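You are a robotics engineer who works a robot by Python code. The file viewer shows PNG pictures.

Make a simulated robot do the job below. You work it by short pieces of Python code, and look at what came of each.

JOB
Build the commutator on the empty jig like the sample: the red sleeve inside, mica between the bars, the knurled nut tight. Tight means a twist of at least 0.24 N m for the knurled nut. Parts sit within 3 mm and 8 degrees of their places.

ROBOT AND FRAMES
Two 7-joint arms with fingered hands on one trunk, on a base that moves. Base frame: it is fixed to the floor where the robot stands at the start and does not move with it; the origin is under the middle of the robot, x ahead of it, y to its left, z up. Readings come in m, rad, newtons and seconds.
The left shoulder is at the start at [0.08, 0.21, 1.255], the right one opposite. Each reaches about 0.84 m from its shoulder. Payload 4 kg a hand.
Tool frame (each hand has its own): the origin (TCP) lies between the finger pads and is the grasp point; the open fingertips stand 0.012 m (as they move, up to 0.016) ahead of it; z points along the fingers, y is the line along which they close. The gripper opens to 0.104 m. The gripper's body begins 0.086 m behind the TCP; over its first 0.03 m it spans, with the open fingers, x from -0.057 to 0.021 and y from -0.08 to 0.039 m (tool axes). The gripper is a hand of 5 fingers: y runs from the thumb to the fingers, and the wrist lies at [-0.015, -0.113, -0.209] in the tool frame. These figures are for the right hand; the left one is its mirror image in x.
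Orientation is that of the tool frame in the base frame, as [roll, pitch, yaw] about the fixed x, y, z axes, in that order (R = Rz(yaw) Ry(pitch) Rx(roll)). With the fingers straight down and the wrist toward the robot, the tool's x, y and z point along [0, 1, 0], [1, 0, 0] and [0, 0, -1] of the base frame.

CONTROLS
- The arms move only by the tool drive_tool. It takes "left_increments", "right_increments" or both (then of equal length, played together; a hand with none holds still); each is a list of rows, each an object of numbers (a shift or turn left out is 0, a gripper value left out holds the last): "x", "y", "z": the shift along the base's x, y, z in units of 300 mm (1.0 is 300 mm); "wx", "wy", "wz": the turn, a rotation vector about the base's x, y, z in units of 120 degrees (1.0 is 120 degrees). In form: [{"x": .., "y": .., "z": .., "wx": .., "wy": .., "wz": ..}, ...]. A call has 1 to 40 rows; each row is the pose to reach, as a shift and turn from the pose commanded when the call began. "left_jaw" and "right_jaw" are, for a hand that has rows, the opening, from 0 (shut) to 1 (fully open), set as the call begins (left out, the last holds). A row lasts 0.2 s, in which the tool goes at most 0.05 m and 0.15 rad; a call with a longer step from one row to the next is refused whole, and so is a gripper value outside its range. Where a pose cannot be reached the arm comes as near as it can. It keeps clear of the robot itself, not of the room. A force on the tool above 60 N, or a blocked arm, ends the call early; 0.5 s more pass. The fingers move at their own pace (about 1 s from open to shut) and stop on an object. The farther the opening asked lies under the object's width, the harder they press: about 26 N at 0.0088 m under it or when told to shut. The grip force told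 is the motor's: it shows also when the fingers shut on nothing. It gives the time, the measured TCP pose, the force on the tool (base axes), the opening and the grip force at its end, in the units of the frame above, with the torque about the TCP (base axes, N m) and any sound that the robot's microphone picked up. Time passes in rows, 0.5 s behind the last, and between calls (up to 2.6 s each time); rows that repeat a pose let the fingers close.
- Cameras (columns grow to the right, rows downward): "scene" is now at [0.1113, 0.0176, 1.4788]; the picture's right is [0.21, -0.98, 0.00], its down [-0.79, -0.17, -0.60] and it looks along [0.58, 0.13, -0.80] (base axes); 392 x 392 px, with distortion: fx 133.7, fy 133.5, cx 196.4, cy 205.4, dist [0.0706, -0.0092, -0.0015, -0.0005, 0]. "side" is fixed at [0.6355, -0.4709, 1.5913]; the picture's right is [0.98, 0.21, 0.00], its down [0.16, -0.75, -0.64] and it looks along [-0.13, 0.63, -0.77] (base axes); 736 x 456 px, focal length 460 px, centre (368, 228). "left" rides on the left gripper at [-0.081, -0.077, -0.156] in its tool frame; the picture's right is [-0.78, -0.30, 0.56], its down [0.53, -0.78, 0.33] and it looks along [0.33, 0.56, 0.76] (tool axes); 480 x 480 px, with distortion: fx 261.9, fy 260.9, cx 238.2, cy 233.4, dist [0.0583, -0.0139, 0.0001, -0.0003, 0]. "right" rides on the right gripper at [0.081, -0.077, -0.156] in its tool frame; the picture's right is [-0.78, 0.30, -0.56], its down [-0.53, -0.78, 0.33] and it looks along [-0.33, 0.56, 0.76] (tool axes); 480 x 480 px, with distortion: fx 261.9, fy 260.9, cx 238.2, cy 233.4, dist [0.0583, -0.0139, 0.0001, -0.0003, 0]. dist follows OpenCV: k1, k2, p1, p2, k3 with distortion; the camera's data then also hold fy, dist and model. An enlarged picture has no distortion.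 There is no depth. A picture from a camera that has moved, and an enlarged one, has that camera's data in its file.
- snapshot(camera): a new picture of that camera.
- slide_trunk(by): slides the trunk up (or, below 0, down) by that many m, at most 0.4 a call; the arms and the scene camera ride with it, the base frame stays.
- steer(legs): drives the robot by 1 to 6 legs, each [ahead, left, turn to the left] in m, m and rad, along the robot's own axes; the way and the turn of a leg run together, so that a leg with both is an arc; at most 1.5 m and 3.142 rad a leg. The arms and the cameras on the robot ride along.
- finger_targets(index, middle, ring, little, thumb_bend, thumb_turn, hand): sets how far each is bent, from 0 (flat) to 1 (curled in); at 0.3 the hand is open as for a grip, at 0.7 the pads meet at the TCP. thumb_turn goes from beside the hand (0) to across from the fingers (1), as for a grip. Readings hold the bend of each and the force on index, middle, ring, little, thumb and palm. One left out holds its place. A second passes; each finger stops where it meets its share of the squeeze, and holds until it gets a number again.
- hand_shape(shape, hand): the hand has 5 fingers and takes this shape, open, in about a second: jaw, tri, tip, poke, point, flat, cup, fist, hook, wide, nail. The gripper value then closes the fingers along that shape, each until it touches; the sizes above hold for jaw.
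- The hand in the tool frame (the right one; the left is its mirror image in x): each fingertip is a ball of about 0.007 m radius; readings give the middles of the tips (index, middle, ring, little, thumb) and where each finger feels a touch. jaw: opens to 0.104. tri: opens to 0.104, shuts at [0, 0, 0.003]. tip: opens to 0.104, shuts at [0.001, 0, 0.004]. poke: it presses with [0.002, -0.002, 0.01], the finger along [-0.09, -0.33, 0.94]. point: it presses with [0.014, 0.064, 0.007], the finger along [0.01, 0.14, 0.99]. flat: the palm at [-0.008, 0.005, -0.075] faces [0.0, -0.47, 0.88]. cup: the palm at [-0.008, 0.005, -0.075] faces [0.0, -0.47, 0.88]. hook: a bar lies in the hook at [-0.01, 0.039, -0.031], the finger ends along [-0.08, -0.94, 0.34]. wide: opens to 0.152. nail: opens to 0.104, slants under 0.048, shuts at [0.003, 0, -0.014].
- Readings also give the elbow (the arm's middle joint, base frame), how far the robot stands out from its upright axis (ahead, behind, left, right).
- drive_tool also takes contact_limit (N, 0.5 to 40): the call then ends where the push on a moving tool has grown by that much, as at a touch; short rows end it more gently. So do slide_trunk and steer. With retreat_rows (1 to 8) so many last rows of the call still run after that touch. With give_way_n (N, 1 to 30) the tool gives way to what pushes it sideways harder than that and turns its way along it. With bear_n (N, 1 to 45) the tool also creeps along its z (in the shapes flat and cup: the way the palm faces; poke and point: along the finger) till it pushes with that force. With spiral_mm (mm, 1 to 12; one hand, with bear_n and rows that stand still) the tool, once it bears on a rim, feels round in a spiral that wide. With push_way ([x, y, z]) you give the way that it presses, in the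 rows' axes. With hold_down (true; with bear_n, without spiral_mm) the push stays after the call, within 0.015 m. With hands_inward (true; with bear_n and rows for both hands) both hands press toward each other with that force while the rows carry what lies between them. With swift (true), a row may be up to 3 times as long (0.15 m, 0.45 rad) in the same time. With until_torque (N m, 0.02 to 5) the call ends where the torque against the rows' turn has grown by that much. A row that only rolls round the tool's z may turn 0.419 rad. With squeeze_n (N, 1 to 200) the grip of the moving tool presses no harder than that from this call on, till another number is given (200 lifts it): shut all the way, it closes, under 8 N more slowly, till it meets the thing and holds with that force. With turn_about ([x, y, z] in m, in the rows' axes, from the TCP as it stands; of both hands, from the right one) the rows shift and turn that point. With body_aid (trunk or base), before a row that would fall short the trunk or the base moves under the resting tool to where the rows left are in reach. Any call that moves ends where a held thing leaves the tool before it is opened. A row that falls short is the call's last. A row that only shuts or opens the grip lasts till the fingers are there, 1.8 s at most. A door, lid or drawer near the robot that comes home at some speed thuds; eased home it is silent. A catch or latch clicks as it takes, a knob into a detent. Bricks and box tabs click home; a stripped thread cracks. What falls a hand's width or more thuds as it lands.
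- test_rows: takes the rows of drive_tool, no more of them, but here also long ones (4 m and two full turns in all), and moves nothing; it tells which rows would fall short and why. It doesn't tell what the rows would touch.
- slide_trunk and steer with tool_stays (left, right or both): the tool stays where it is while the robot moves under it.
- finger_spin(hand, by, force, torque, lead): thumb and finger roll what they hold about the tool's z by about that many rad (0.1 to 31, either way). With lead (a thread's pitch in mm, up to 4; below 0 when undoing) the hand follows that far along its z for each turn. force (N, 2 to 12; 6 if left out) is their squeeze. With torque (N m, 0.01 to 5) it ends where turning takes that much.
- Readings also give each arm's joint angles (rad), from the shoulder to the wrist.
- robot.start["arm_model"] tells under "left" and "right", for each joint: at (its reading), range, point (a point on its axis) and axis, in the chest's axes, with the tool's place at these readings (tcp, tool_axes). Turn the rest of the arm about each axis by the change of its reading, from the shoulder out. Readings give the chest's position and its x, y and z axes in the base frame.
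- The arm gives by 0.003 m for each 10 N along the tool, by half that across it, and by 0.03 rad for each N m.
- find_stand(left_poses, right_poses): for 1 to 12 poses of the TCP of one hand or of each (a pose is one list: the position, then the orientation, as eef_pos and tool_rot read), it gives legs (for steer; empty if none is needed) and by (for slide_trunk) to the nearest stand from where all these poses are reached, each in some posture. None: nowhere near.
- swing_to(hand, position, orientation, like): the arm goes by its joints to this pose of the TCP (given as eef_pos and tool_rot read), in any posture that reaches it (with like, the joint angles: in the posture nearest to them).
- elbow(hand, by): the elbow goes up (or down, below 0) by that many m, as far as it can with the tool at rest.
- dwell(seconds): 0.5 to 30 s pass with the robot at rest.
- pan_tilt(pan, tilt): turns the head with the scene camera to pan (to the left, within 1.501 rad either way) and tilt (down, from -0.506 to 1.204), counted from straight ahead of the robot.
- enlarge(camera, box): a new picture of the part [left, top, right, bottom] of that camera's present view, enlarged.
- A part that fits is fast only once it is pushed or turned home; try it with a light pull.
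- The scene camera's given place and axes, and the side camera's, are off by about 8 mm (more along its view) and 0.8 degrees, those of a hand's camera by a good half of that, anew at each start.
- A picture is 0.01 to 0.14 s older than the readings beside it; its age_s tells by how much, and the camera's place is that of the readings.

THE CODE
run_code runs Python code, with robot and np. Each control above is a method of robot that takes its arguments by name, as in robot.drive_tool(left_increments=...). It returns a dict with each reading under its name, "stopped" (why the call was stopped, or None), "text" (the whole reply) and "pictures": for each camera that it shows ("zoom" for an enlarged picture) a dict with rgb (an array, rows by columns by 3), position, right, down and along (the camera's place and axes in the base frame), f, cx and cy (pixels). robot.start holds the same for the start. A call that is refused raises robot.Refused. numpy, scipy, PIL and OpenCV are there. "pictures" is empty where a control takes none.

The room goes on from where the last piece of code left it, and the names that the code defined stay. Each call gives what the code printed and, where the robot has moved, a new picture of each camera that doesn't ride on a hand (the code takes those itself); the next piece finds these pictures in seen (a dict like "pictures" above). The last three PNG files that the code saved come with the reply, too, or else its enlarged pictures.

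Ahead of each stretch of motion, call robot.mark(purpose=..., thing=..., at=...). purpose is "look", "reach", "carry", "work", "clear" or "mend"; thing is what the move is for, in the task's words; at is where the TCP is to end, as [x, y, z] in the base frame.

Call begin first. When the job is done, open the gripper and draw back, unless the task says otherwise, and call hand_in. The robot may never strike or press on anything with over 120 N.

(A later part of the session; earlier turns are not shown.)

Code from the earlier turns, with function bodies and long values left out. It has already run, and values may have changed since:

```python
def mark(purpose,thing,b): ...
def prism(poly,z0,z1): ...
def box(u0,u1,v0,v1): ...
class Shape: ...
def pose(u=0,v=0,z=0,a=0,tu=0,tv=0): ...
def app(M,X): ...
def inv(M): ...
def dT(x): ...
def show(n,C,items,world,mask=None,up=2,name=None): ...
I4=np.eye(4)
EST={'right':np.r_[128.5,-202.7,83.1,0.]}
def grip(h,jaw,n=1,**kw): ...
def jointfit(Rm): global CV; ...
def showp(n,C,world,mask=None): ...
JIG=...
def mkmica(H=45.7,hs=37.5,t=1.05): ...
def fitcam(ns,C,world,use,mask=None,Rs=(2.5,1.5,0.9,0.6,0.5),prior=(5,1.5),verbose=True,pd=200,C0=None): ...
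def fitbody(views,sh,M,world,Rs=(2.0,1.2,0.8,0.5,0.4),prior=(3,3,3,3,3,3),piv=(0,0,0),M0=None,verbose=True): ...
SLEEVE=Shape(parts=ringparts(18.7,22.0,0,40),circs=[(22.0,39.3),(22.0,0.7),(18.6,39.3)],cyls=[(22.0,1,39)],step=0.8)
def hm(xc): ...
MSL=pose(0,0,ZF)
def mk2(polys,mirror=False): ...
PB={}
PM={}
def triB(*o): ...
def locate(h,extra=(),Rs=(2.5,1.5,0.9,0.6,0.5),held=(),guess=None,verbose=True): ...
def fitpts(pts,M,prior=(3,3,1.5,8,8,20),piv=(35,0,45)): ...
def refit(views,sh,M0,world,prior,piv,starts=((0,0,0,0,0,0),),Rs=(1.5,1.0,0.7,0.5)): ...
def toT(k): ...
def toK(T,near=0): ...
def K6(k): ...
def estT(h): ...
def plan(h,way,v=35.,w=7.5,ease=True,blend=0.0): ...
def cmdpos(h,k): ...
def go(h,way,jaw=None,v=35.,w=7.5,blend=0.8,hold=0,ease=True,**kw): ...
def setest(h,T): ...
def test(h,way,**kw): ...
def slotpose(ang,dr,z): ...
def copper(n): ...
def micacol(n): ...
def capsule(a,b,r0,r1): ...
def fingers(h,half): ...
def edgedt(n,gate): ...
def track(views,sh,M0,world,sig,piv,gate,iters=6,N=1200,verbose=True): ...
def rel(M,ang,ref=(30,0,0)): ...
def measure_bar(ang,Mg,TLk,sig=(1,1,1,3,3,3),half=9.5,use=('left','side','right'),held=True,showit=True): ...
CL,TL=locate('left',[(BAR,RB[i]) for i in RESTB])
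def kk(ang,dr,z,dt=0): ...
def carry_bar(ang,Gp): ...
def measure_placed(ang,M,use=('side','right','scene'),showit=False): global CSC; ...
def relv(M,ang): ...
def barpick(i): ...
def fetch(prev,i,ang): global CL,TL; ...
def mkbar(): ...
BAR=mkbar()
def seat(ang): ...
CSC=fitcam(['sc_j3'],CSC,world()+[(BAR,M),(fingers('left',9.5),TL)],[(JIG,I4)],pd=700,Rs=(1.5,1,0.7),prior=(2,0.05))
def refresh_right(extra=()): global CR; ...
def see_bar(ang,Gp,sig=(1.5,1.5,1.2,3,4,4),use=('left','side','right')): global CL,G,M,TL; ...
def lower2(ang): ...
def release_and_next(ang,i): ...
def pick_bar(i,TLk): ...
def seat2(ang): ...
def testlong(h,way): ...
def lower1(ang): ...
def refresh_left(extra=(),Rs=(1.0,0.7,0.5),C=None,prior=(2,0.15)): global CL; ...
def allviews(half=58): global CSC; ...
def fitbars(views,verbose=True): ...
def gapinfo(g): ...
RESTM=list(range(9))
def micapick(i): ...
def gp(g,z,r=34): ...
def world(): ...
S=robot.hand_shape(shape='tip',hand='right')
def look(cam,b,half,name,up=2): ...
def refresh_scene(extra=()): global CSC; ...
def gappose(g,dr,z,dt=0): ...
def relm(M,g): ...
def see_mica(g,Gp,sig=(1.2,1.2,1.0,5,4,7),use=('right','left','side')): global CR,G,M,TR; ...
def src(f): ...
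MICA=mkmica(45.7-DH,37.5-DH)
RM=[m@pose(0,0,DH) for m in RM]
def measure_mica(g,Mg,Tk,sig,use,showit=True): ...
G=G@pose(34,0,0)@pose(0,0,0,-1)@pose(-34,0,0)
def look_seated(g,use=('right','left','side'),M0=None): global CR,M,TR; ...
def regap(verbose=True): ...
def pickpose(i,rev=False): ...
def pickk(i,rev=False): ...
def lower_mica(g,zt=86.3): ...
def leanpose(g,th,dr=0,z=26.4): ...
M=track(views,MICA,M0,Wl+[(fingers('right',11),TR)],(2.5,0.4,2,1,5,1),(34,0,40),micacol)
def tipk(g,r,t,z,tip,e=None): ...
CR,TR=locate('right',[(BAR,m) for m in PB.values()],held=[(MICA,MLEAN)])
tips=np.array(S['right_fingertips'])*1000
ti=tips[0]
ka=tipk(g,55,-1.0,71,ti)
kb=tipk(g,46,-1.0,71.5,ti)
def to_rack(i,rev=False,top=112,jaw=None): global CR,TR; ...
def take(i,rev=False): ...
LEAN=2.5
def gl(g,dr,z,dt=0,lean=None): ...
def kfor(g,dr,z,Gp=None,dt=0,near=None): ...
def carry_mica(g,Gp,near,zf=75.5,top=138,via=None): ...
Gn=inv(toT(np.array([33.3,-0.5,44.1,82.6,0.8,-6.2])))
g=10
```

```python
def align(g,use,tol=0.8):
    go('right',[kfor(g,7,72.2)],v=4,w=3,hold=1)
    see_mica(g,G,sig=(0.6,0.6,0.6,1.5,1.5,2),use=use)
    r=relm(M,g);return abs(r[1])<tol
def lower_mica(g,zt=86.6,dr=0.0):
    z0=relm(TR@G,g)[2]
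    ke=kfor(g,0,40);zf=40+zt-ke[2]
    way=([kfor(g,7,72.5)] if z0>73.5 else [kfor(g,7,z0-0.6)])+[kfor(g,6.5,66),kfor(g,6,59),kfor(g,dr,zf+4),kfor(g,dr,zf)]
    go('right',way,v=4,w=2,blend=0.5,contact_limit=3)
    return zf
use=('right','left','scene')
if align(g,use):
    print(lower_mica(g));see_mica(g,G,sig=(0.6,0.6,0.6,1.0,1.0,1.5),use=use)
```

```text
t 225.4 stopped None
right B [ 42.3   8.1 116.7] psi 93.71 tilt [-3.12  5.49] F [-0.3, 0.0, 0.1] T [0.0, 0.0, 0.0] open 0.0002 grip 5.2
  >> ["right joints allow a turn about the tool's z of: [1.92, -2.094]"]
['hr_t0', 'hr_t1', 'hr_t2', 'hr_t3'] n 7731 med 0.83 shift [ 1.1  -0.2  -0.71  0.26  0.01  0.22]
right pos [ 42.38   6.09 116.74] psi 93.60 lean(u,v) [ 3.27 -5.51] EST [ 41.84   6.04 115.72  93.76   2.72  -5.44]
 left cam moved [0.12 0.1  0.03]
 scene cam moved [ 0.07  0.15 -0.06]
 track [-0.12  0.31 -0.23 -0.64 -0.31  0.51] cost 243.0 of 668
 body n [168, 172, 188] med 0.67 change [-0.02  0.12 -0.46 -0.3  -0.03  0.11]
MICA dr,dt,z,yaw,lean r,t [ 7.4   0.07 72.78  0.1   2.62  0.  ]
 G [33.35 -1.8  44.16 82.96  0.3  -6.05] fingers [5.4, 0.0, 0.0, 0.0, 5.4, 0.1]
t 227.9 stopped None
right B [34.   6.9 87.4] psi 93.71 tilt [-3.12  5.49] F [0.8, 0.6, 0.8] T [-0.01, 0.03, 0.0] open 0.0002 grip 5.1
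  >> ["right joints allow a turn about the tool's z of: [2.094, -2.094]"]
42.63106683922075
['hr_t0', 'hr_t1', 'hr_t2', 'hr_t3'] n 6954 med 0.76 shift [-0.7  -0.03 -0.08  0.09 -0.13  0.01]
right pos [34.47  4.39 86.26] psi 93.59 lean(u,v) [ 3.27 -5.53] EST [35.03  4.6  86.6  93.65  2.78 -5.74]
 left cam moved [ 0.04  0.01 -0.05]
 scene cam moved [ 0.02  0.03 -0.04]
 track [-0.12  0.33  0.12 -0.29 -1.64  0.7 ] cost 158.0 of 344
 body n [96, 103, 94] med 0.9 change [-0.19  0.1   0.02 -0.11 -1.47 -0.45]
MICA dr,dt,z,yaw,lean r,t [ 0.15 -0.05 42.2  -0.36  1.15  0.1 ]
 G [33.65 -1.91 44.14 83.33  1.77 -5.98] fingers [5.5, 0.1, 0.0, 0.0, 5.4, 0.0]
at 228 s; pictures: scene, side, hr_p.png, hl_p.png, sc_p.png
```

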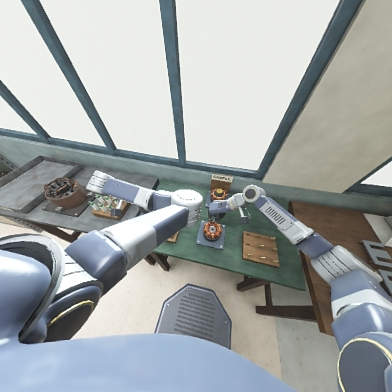

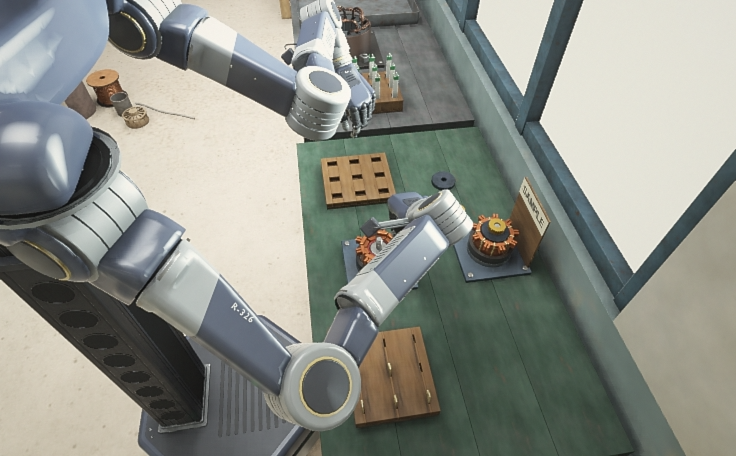

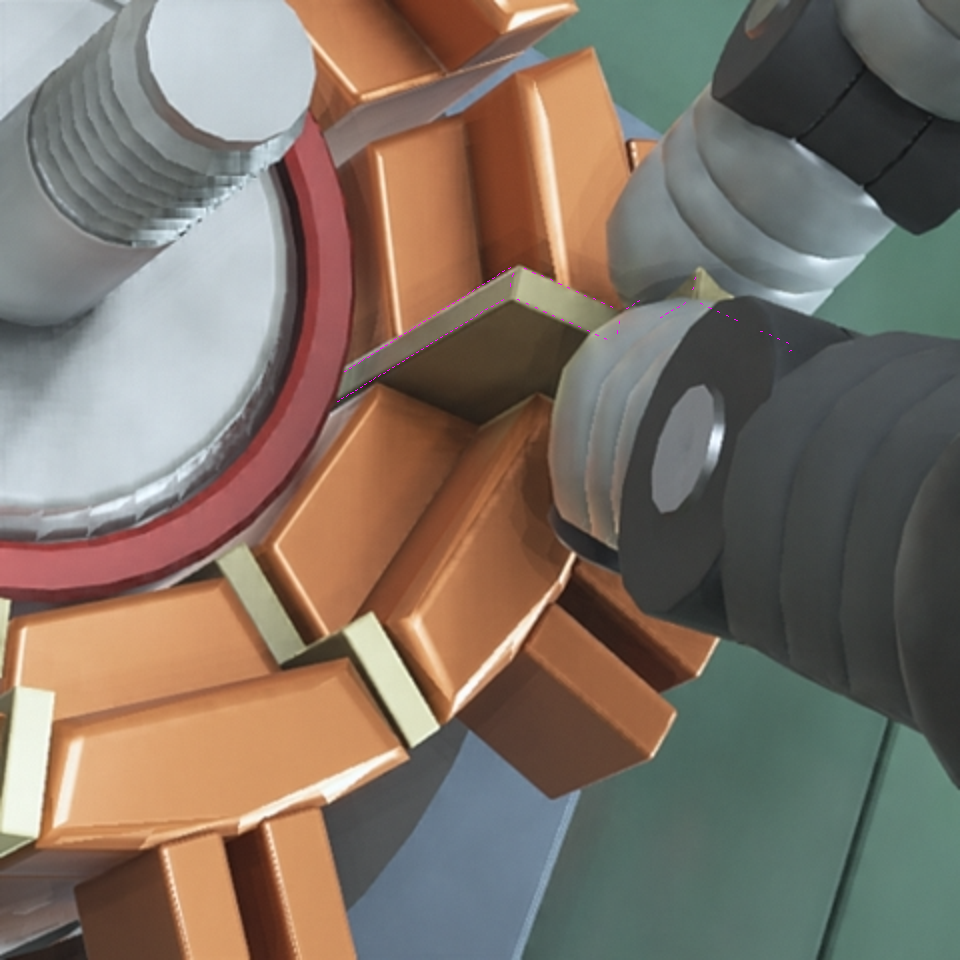

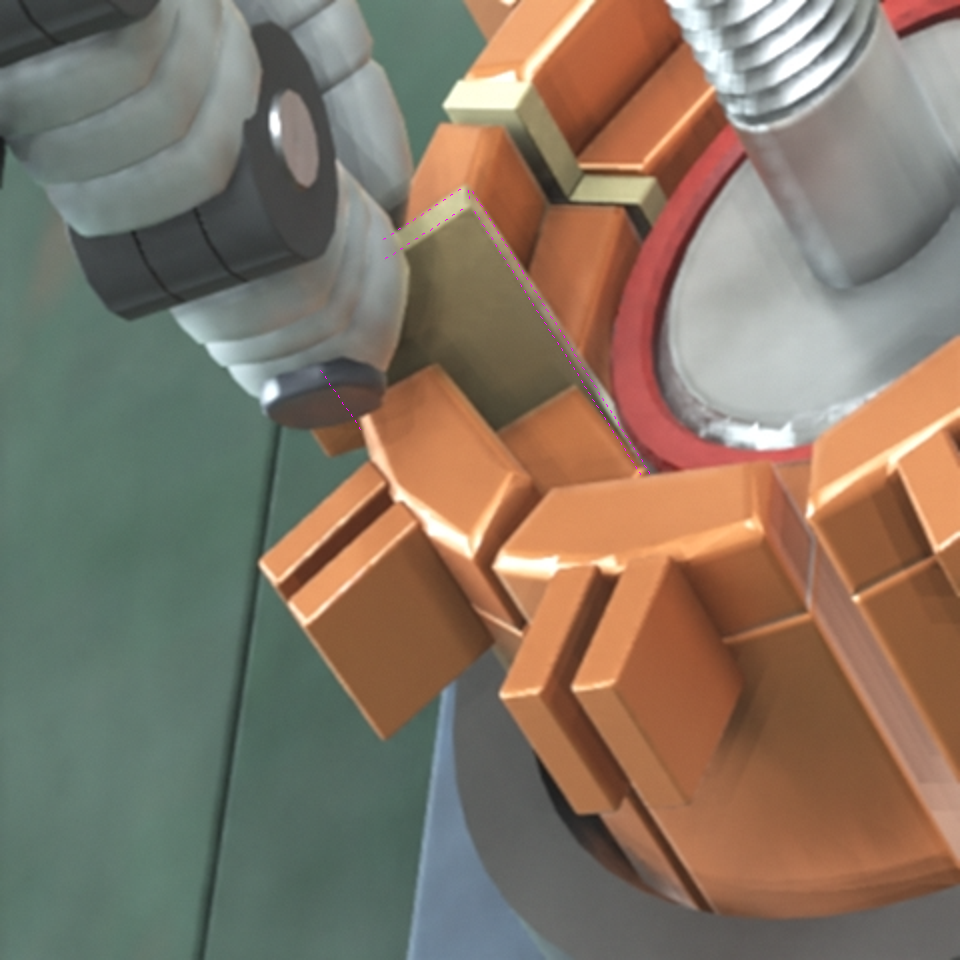

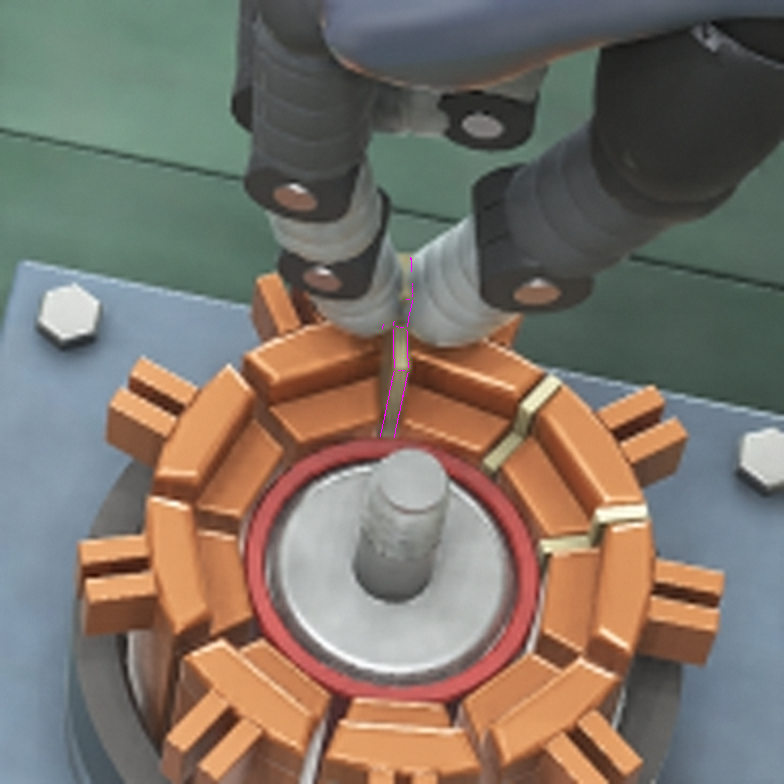

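```python
def release(g,use):
    mark('clear','mica',EST['right'][:3])
    grip('right',0.06,n=2)
    look_seated(g,use=use)
release(g,use)
```

```text
t 229.6 stopped None
right B [34.1  6.7 87.4] psi 93.71 tilt [-3.12  5.49] F [-0.3, -0.2, 0.7] T [0.04, 0.0, 0.01] open 0.0026 grip 0.1
  >> ["right joints allow a turn about the tool's z of: [2.094, -2.094]"]
  fingers [0.0, 0.1, 0.1, 0.0, 0.1, 0.0] tips [[1.4, 10.1, 5.7], [-8.8, -4.6, -48.3], [-0.3, -9.1, 3.0]]
['hr_t0', 'hr_t1', 'hr_t2', 'hr_t3'] n 7035 med 0.75 shift [-0.13  0.27  0.07 -0.01 -0.01  0.01]
right pos [34.53  4.2  86.03] psi 93.58 lean(u,v) [ 3.27 -5.51] EST [34.47  4.39 86.26 93.73  2.91 -5.74]
at 230 s; pictures: scene, side, hr_p.png, hl_p.png, sc_p.png
```

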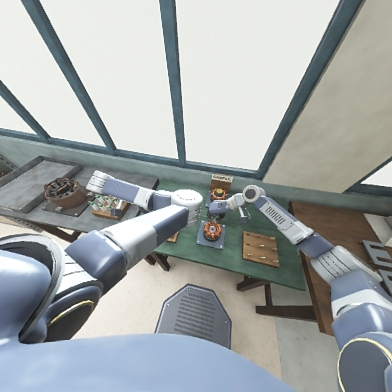

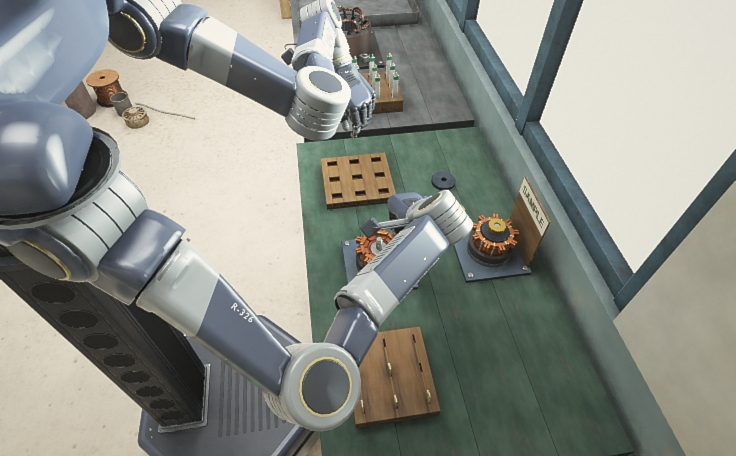

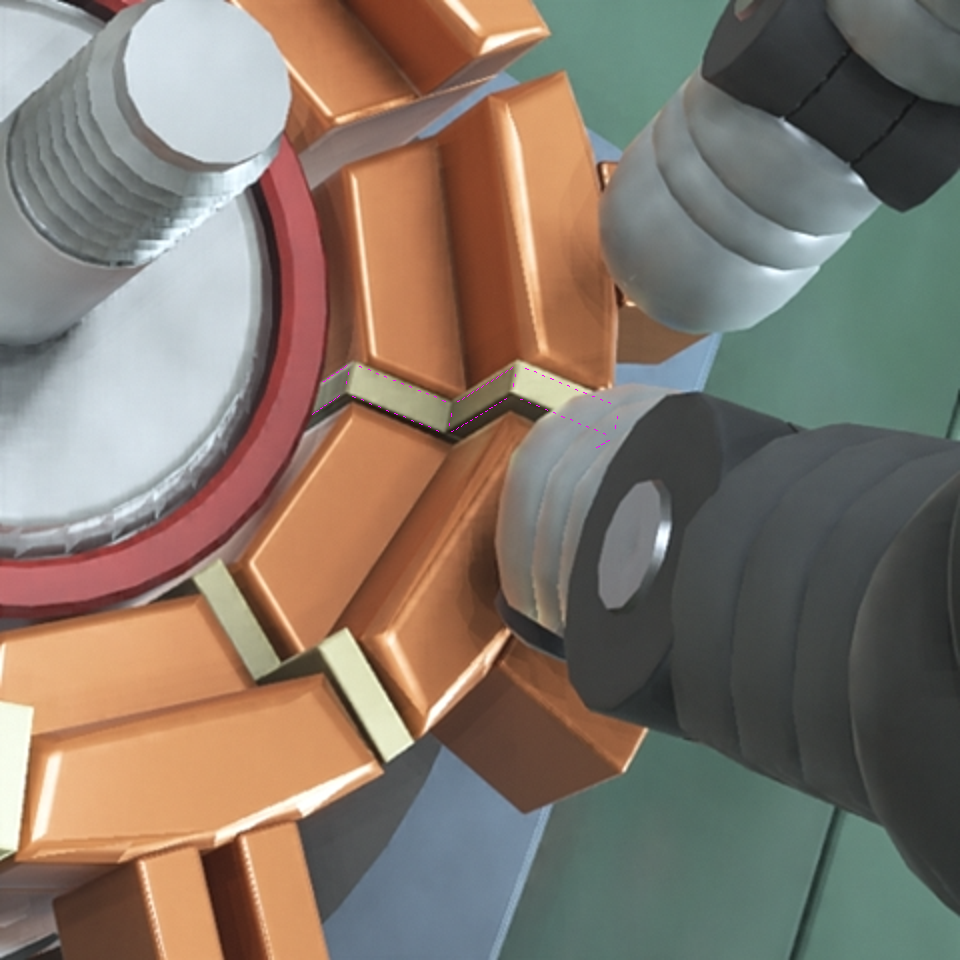

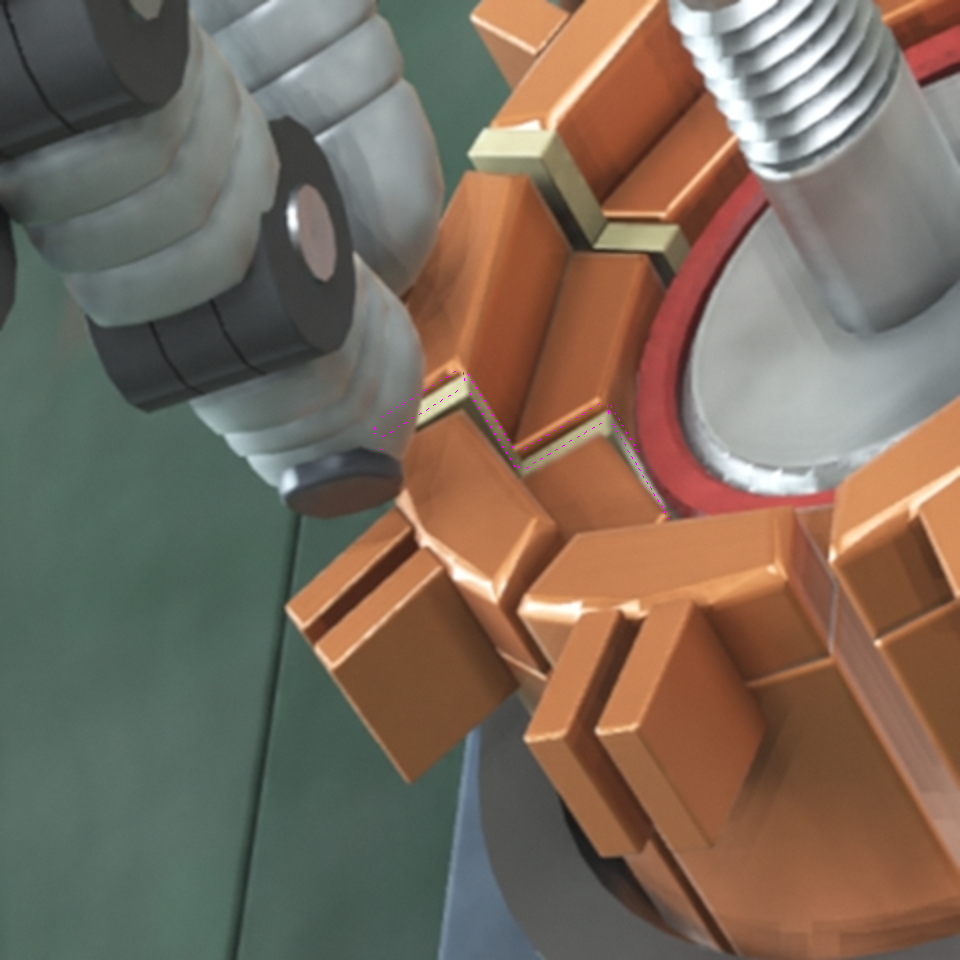

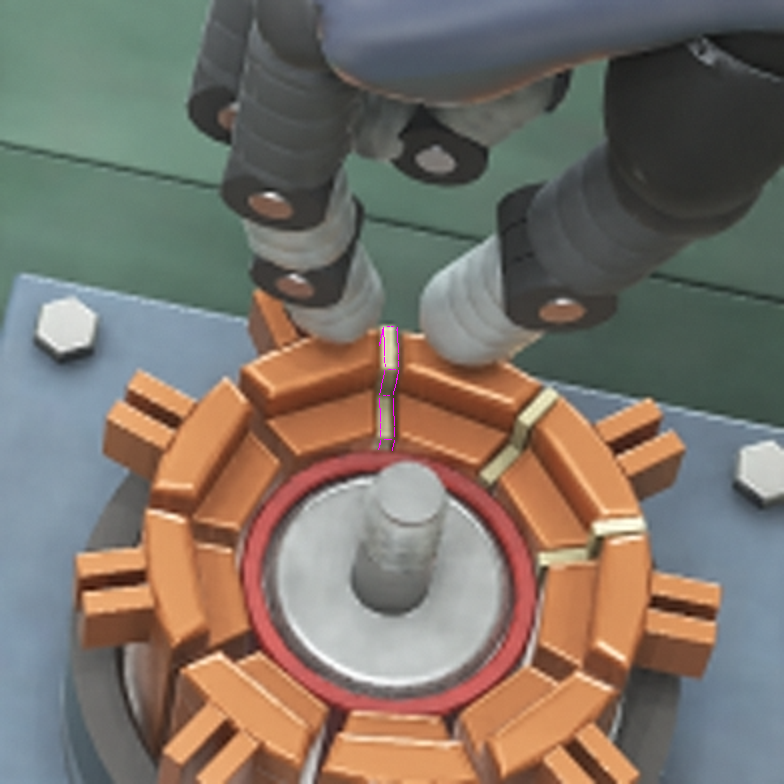

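```python
PM[10]=gappose(10,0,26.4)
to_rack(4)
```

```text
t 233.4 stopped None
right B [ -21.9 -240.9   71.9] psi -7.06 tilt [ 6.8 -1.6] F [1.0, 0.9, 0.4] T [-0.01, 0.04, 0.01] open 0.0026 grip 0.1
  >> ["right joints allow a turn about the tool's z of: [1.571, -1.047]"]
['hr_t0', 'hr_t1', 'hr_t2', 'hr_t3'] n 2221 med 0.48 shift [-2.06 -1.13 -2.69 -0.17  0.66 -0.28]
right pos [ -22.84 -239.64   71.25] psi -7.09 lean(u,v) [-6.96  1.58] EST [ -21.85 -242.9    70.     -7.      0.     -7.  ]
at 233 s; pictures: scene, side, hr_p.png
```

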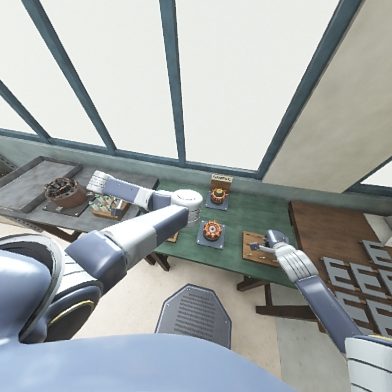

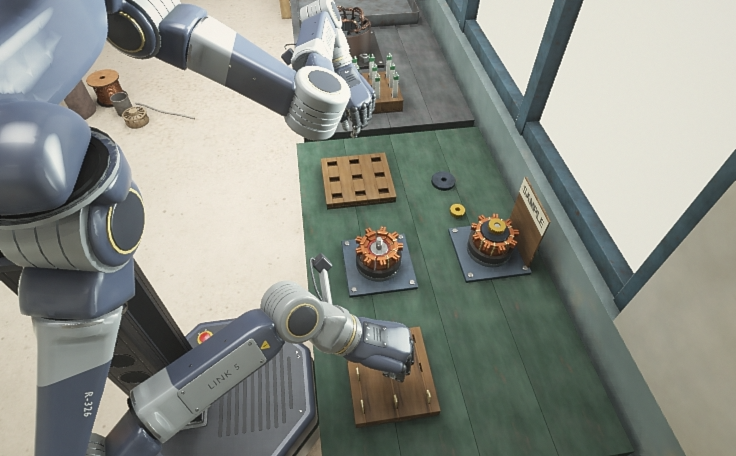

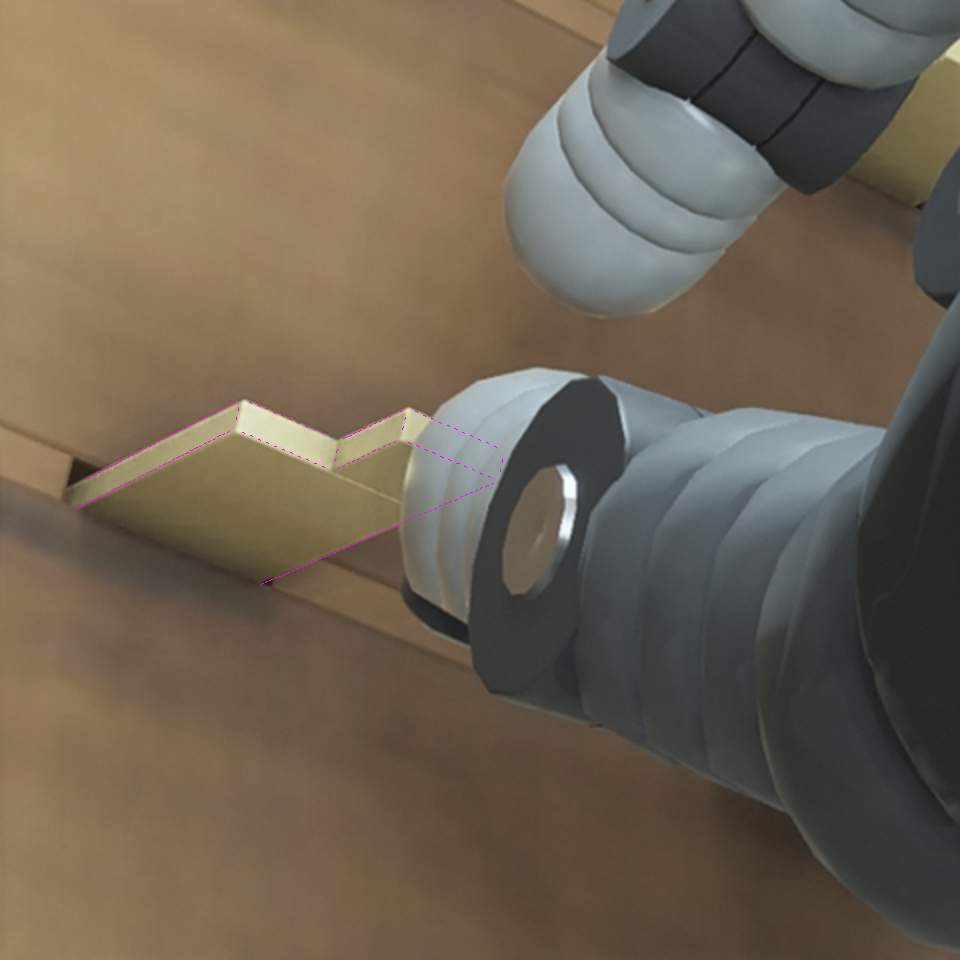

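```python
g=50
def pretest(i,g,near,rev=False,top=138,via=None):
    k0=pickk(i,rev);k=kfor(g,7,75.5,Gn,near=near);up=k.copy();up[2]=top;mid=(k0+up)/2;mid[2]=top
    if via is not None: mid[:2]=via
    way=[k0,np.r_[k0[:2],105,k0[3:]],mid,up,k,kfor(g,0,42,Gn,near=near)]
    n_,t_=test('right',way,v=30,w=7.8,blend=0.3,ease=False);print(n_,t_);return 'every row' in t_
print(np.round(S['right_joints'],2) if 'right_joints' in S else [k for k in S if 'joint' in k])
if pretest(4,g,133,top=136):
    take(4);carry_mica(g,Gn,133,top=136)
    see_mica(g,Gn,sig=(1,1,1,3,3,5),use=('right','left','scene'))
```

```text
['left_joint angles', 'right_joint angles', "right joints allow a turn about the tool's z of"]
23 every row is in reach
t 234.8 stopped None
right B [ -20.4 -244.6   49.8] psi -6.44 tilt [ 6.48 -0.5 ] F [-0.6, -0.3, -0.8] T [-0.01, 0.03, 0.01] open 0.0129 grip 0.1
  >> ["right joints allow a turn about the tool's z of: [1.571, -1.047]"]
t 236.1 stopped None
right B [ -20.7 -244.2   50.3] psi -6.44 tilt [ 6.48 -0.5 ] F [0.0, -0.1, 0.3] T [-0.02, 0.01, 0.01] open 0.0001 grip 5.5
  >> ["right joints allow a turn about the tool's z of: [1.571, -1.047]"]
  fingers [5.3, 0.1, 0.0, 0.0, 5.3, 0.1] tips [[1.8, 5.0, 4.4], [-8.2, -3.8, -51.9], [-0.4, -7.7, 2.8]]
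t 241.6 stopped None
right B [ 28.2  32.2 120.6] psi 133.76 tilt [-6.3   1.51] F [0.1, -0.4, 0.2] T [0.02, -0.02, 0.0] open 0.0001 grip 4.5
  >> ["right joints allow a turn about the tool's z of: [1.222, -1.047]"]
['hr_t0', 'hr_t1', 'hr_t2', 'hr_t3'] n 6499 med 0.92 shift [ 0.02  2.1  -2.02 -0.04 -0.42  0.1 ]
right pos [ 29.73  30.43 120.  ] psi 133.73 lean(u,v) [ 6.53 -1.54] EST [ 27.42  32.12 119.41 133.86   3.28  -5.87]
 left cam moved [-0.04  0.08  0.22]
 scene cam moved [0.19 0.1  1.61]
 track [-1.09  1.33  0.72 -1.4  -0.    1.22] cost 242.0 of 622
 body n [167, 180, 156] med 0.63 change [-1.11  1.4   0.79 -1.42 -0.05  1.79]
MICA dr,dt,z,yaw,lean r,t [ 5.81 -2.71 76.98  1.87  2.82  1.59]
 G [34.35 -2.   43.26 80.81  1.05 -7.6 ] fingers [5.2, 0.1, 0.0, 0.1, 5.2, 0.0]
at 242 s; pictures: scene, side, hr_p.png, hl_p.png, sc_p.png
```

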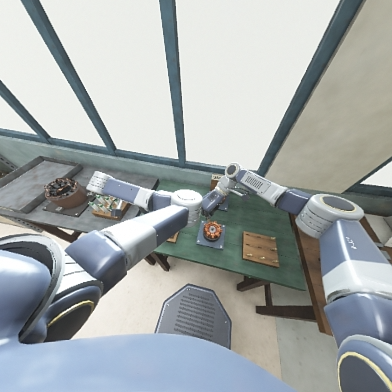

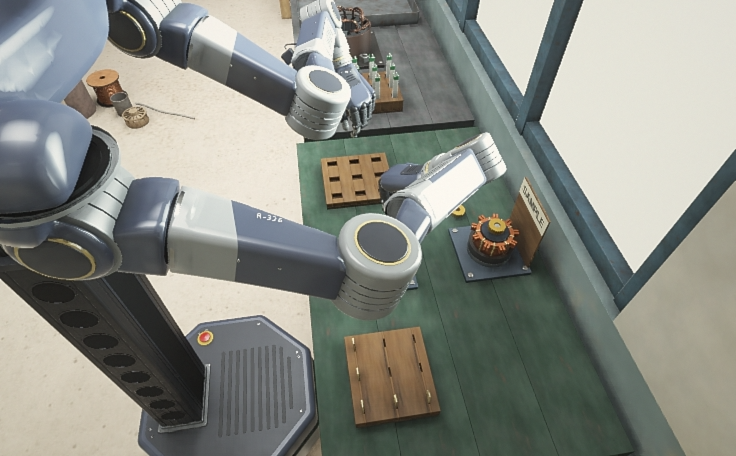

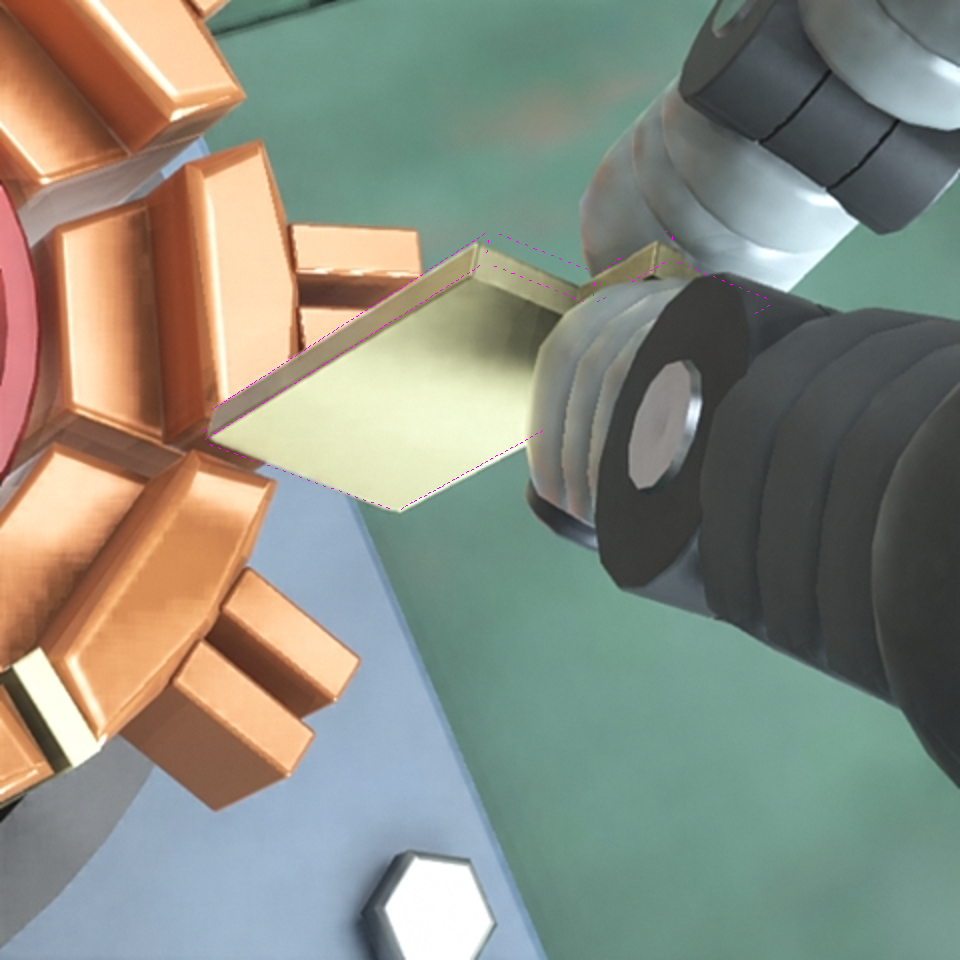

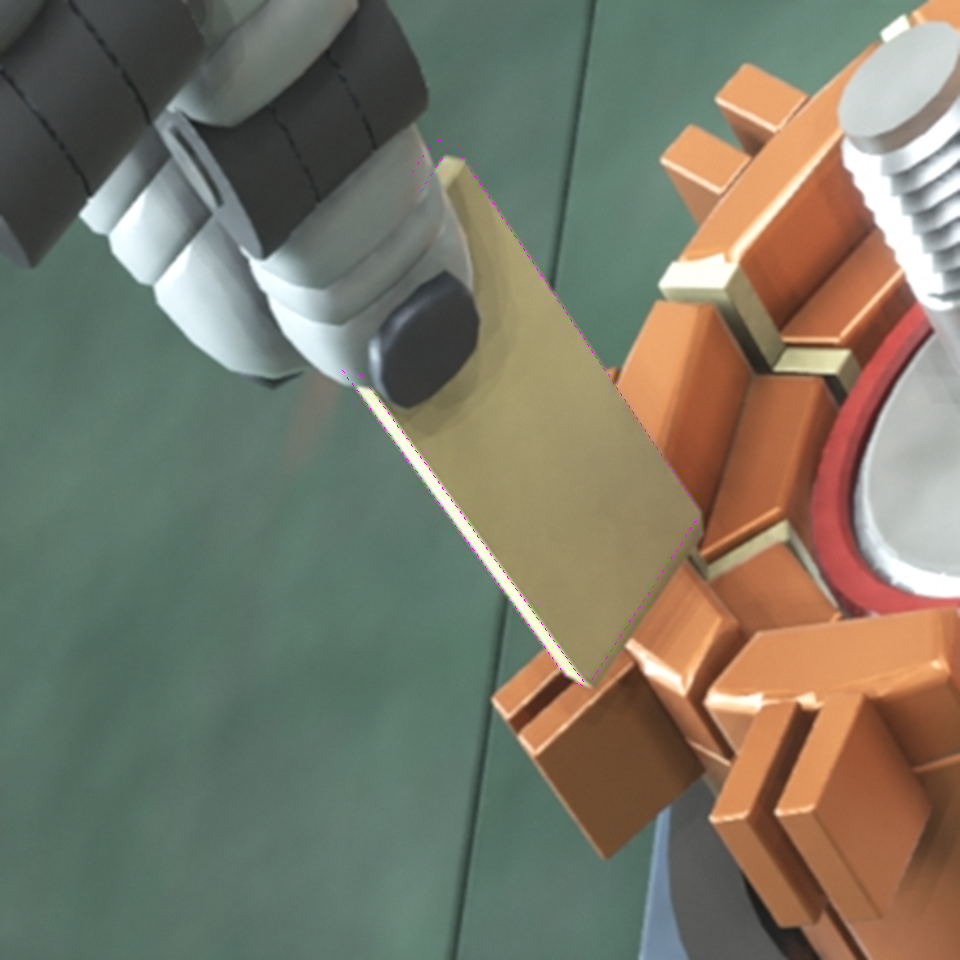

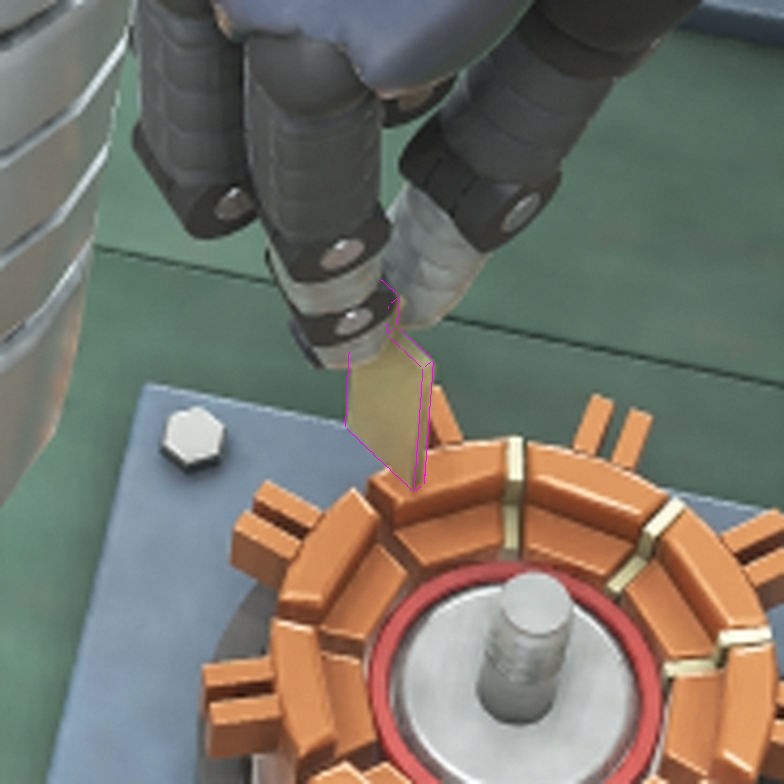

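```python
def mkmica2(z0=0.0,H=43.8,hs=35.6,t=1.05,c=0.55,hc=1.6):
    ms=[]
    for y in(-1,1):
        o=[(22.7+c,y*(t-c),z0),(37.7-c,y*(t-c),z0),(37.7,y*t,z0+hc),(37.7,y*t,H),(30.2,y*t,H),(30.2,y*t,hs),(22.7,y*t,hs),(22.7,y*t,z0+hc)]
        for i in range(8): ms.append((list(o[i]),list(o[(i+1)%8])))
    for x,z in [(37.7,H),(30.2,H),(30.2,hs),(22.7,hs)]: ms.append(([x,-t,z],[x,t,z]))
    return Shape(parts=[prism(box(22.7,37.7,-t,t),z0+hc,hs),prism(box(22.7+c,37.7-c,-t+c,t-c),z0,hs),prism(box(30.2,37.7,-t,t),hs-1,H)],segs=ms,step=0.6)
views=[('hr_p',CR,None),('hl_p',CL,None),('sc_p',CSC,None)]
Wl=[(JIG,I4),(SLEEVE,MSL)]+[(BAR,m) for m in PB.values()]+[(MICA,m) for a,m in PM.items()]+[(fingers('right',6.3),TR)]
res={}
for z0 in (-0.3,0.3,0.9,1.5):
    sh=mkmica2(z0);m=track(views,sh,TR@G,Wl,(0.8,0.8,1,2,2,3),(34,0,40),micacol);res[z0]=(sh,m);print(z0,relm(m,g).round(2),toK(inv(inv(TR)@m),90).round(2))
```

```text
track [-0.2  -0.34 -1.06  0.52 -0.35 -0.32] cost 234.0 of 627
 body n [194, 175, 156] med 0.65 change [-0.15 -0.31 -0.95  0.51 -0.27 -0.16]
-0.3 [ 5.8  -2.67 76.01  1.72  2.56  1.07] [34.52 -1.65 44.22 80.95  1.24 -7.05]
 track [-0.18 -0.34 -1.25  0.56 -0.26  0.27] cost 215.0 of 618
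 body n [198, 176, 153] med 0.66 change [-0.17 -0.35 -1.5   0.59 -0.29 -0.14]
0.3 [ 5.77 -2.68 75.45  1.74  2.54  1.  ] [34.54 -1.6  44.78 80.92  1.25 -6.97]
 track [-0.02 -0.03 -1.58 -0.08  0.02  0.29] cost 203.0 of 609
 body n [193, 177, 143] med 0.57 change [-0.14 -0.3  -1.54  0.37 -0.19 -0.08]
0.9 [ 5.72 -2.78 75.43  1.8   2.64  1.21] [34.51 -1.67 44.81 80.87  1.18 -7.2 ]
 track [-0.06 -0.01 -1.92 -0.12 -0.05  0.16] cost 207.0 of 600
 body n [193, 174, 130] med 0.56 change [-0.03 -0.06 -2.07  0.02 -0.02  0.01]
1.5 [ 5.69 -2.81 74.91  1.88  2.8   1.57] [34.38 -1.94 45.33 80.79  1.06 -7.58]
at 242 s; pictures: none, as the robot has not moved
```

```python
MICA=res[0.9][0];M=res[0.9][1];G=inv(TR)@M
def align(g,use,tol=0.8):
    go('right',[kfor(g,7,71.3)],v=4,w=3,hold=1)
    see_mica(g,G,sig=(0.6,0.6,0.6,1.5,1.5,2),use=use)
    r=relm(M,g);return abs(r[1])<tol
def lower_mica(g,zt=86.6,dr=0.0):
    z0=relm(TR@G,g)[2]
    ke=kfor(g,0,40);zf=40+zt-ke[2]
    way=([kfor(g,7,71.5)] if z0>72.5 else [kfor(g,7,z0-0.6)])+[kfor(g,6.5,65),kfor(g,6,58),kfor(g,dr,zf+4),kfor(g,dr,zf)]
    go('right',way,v=4,w=2,blend=0.5,contact_limit=3)
    return zf
if align(g,use):
    print(lower_mica(g));see_mica(g,G,sig=(0.6,0.6,0.6,1.0,1.0,1.5),use=use)
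```

```text
t 242.6 stopped None
right B [ 25.5  34.5 115.1] psi 131.91 tilt [-7.01  2.63] F [-0.5, -0.5, -0.7] T [-0.01, 0.04, 0.02] open 0.0001 grip 4.7
  >> ["right joints allow a turn about the tool's z of: [1.222, -1.047]"]
['hr_t0', 'hr_t1', 'hr_t2', 'hr_t3'] n 6428 med 0.91 shift [-0.77 -0.57  0.22  0.03  0.03  0.04]
right pos [ 28.21  32.06 115.53] psi 131.86 lean(u,v) [ 7.29 -2.62] EST [ 29.1   32.36 115.87 132.1    3.65  -6.8 ]
 left cam moved [-0.02  0.02 -0.15]
 scene cam moved [-0.22 -0.16 -0.21]
 track [ 0.12 -0.11  0.01 -0.1   0.14 -0.52] cost 211.0 of 620
 body n [192, 174, 156] med 0.62 change [ 0.08 -0.12 -0.14  0.25 -0.11 -0.37]
MICA dr,dt,z,yaw,lean r,t [ 6.36  0.64 70.81 -0.39  2.39 -0.3 ]
 G [34.45 -1.53 44.96 81.24  1.25 -6.94] fingers [5.3, 0.0, 0.0, 0.0, 5.2, 0.1]
t 244.9 stopped None
right B [22.7 28.5 86.8] psi 132.29 tilt [-7.27  2.67] F [-0.2, 0.1, 1.2] T [0.0, 0.04, -0.01] open 0.0001 grip 5.4
  >> ["right joints allow a turn about the tool's z of: [1.047, -1.222]"]
41.87983480857548
['hr_t0', 'hr_t1', 'hr_t2', 'hr_t3'] n 5843 med 0.86 shift [-0.93  0.69  0.46  0.31  0.13  0.05]
right pos [24.67 26.5  85.31] psi 132.33 lean(u,v) [ 7.38 -2.54] EST [ 24.59  26.94  86.6  132.48   3.73  -6.55]
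 left cam moved [ 0.03  0.13 -0.04]
 scene cam moved [0.1  0.33 0.28]
 track [0.08 0.08 0.44 0.51 0.11 1.44] cost 153.0 of 318
 body n [105, 73, 75] med 0.54 change [ 0.02 -0.04  0.52  0.83 -0.04  1.28]
MICA dr,dt,z,yaw,lean r,t [-0.2   0.37 41.11  1.37  2.42 -1.16]
 G [34.4  -1.43 44.46 79.95  1.16 -6.11] fingers [5.3, 0.0, 0.1, 0.0, 5.2, 0.0]
at 245 s; pictures: scene, side, hr_p.png, hl_p.png, sc_p.png
```

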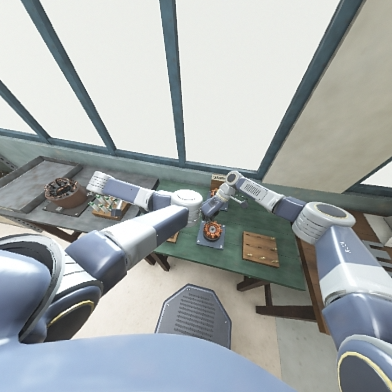

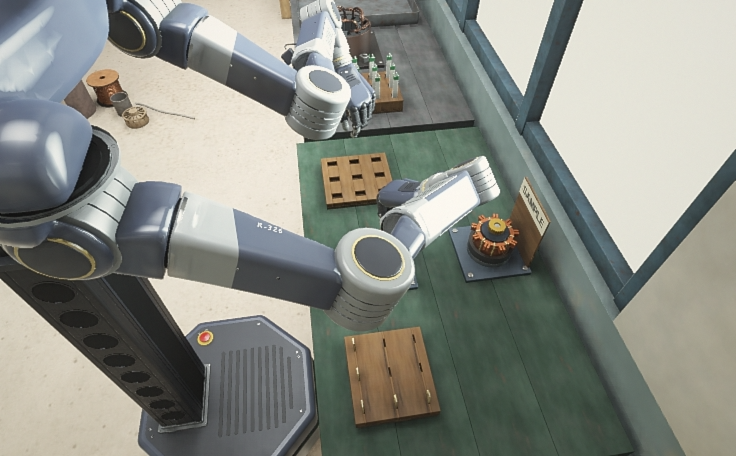

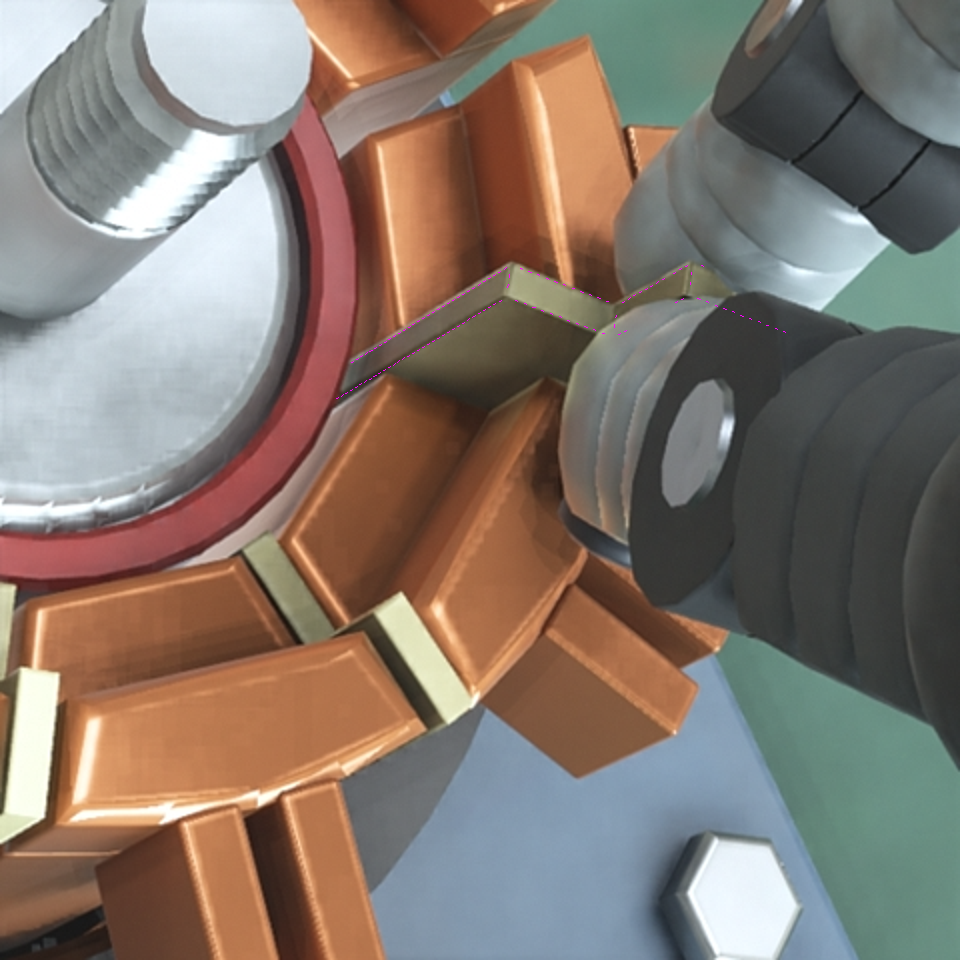

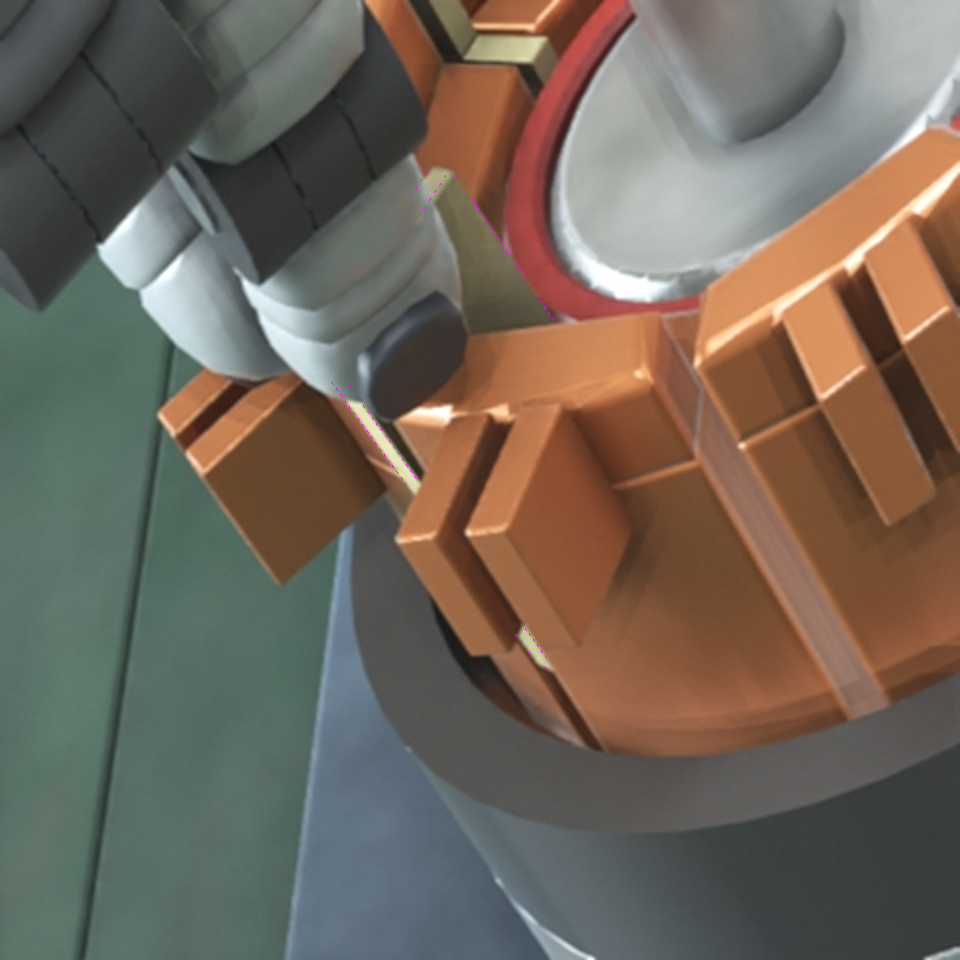

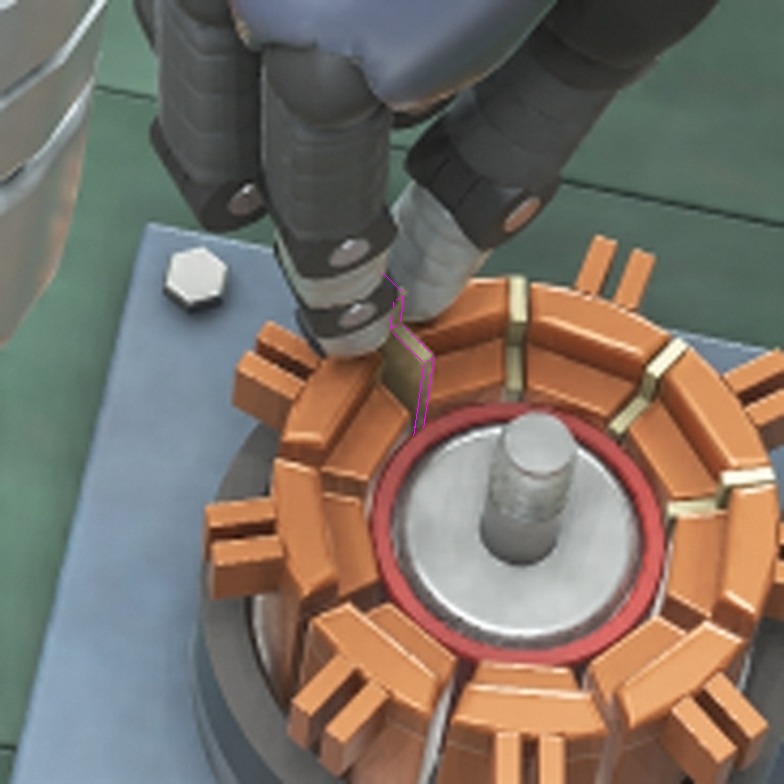

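```python
release(g,use)
```

```text
t 246.4 stopped None
right B [22.8 28.6 87.1] psi 132.29 tilt [-7.27  2.67] F [-0.1, -0.1, 0.4] T [0.03, -0.02, 0.01] open 0.0052 grip 0.1
  >> ["right joints allow a turn about the tool's z of: [1.047, -1.222]"]
  fingers [0.0, 0.1, 0.0, 0.1, 0.0, 0.0] tips [[0.7, 10.7, 4.1], [-8.3, -3.9, -47.5], [0.0, -10.6, 3.5]]
['hr_t0', 'hr_t1', 'hr_t2', 'hr_t3'] n 5910 med 0.84 shift [ 0.47  0.34 -0.11  0.01 -0.02 -0.  ]
right pos [25.19 26.71 85.48] psi 132.35 lean(u,v) [ 7.39 -2.52] EST [ 24.67  26.5   85.31 132.56   3.74  -6.88]
at 246 s; pictures: scene, side, hr_p.png, hl_p.png, sc_p.png
```

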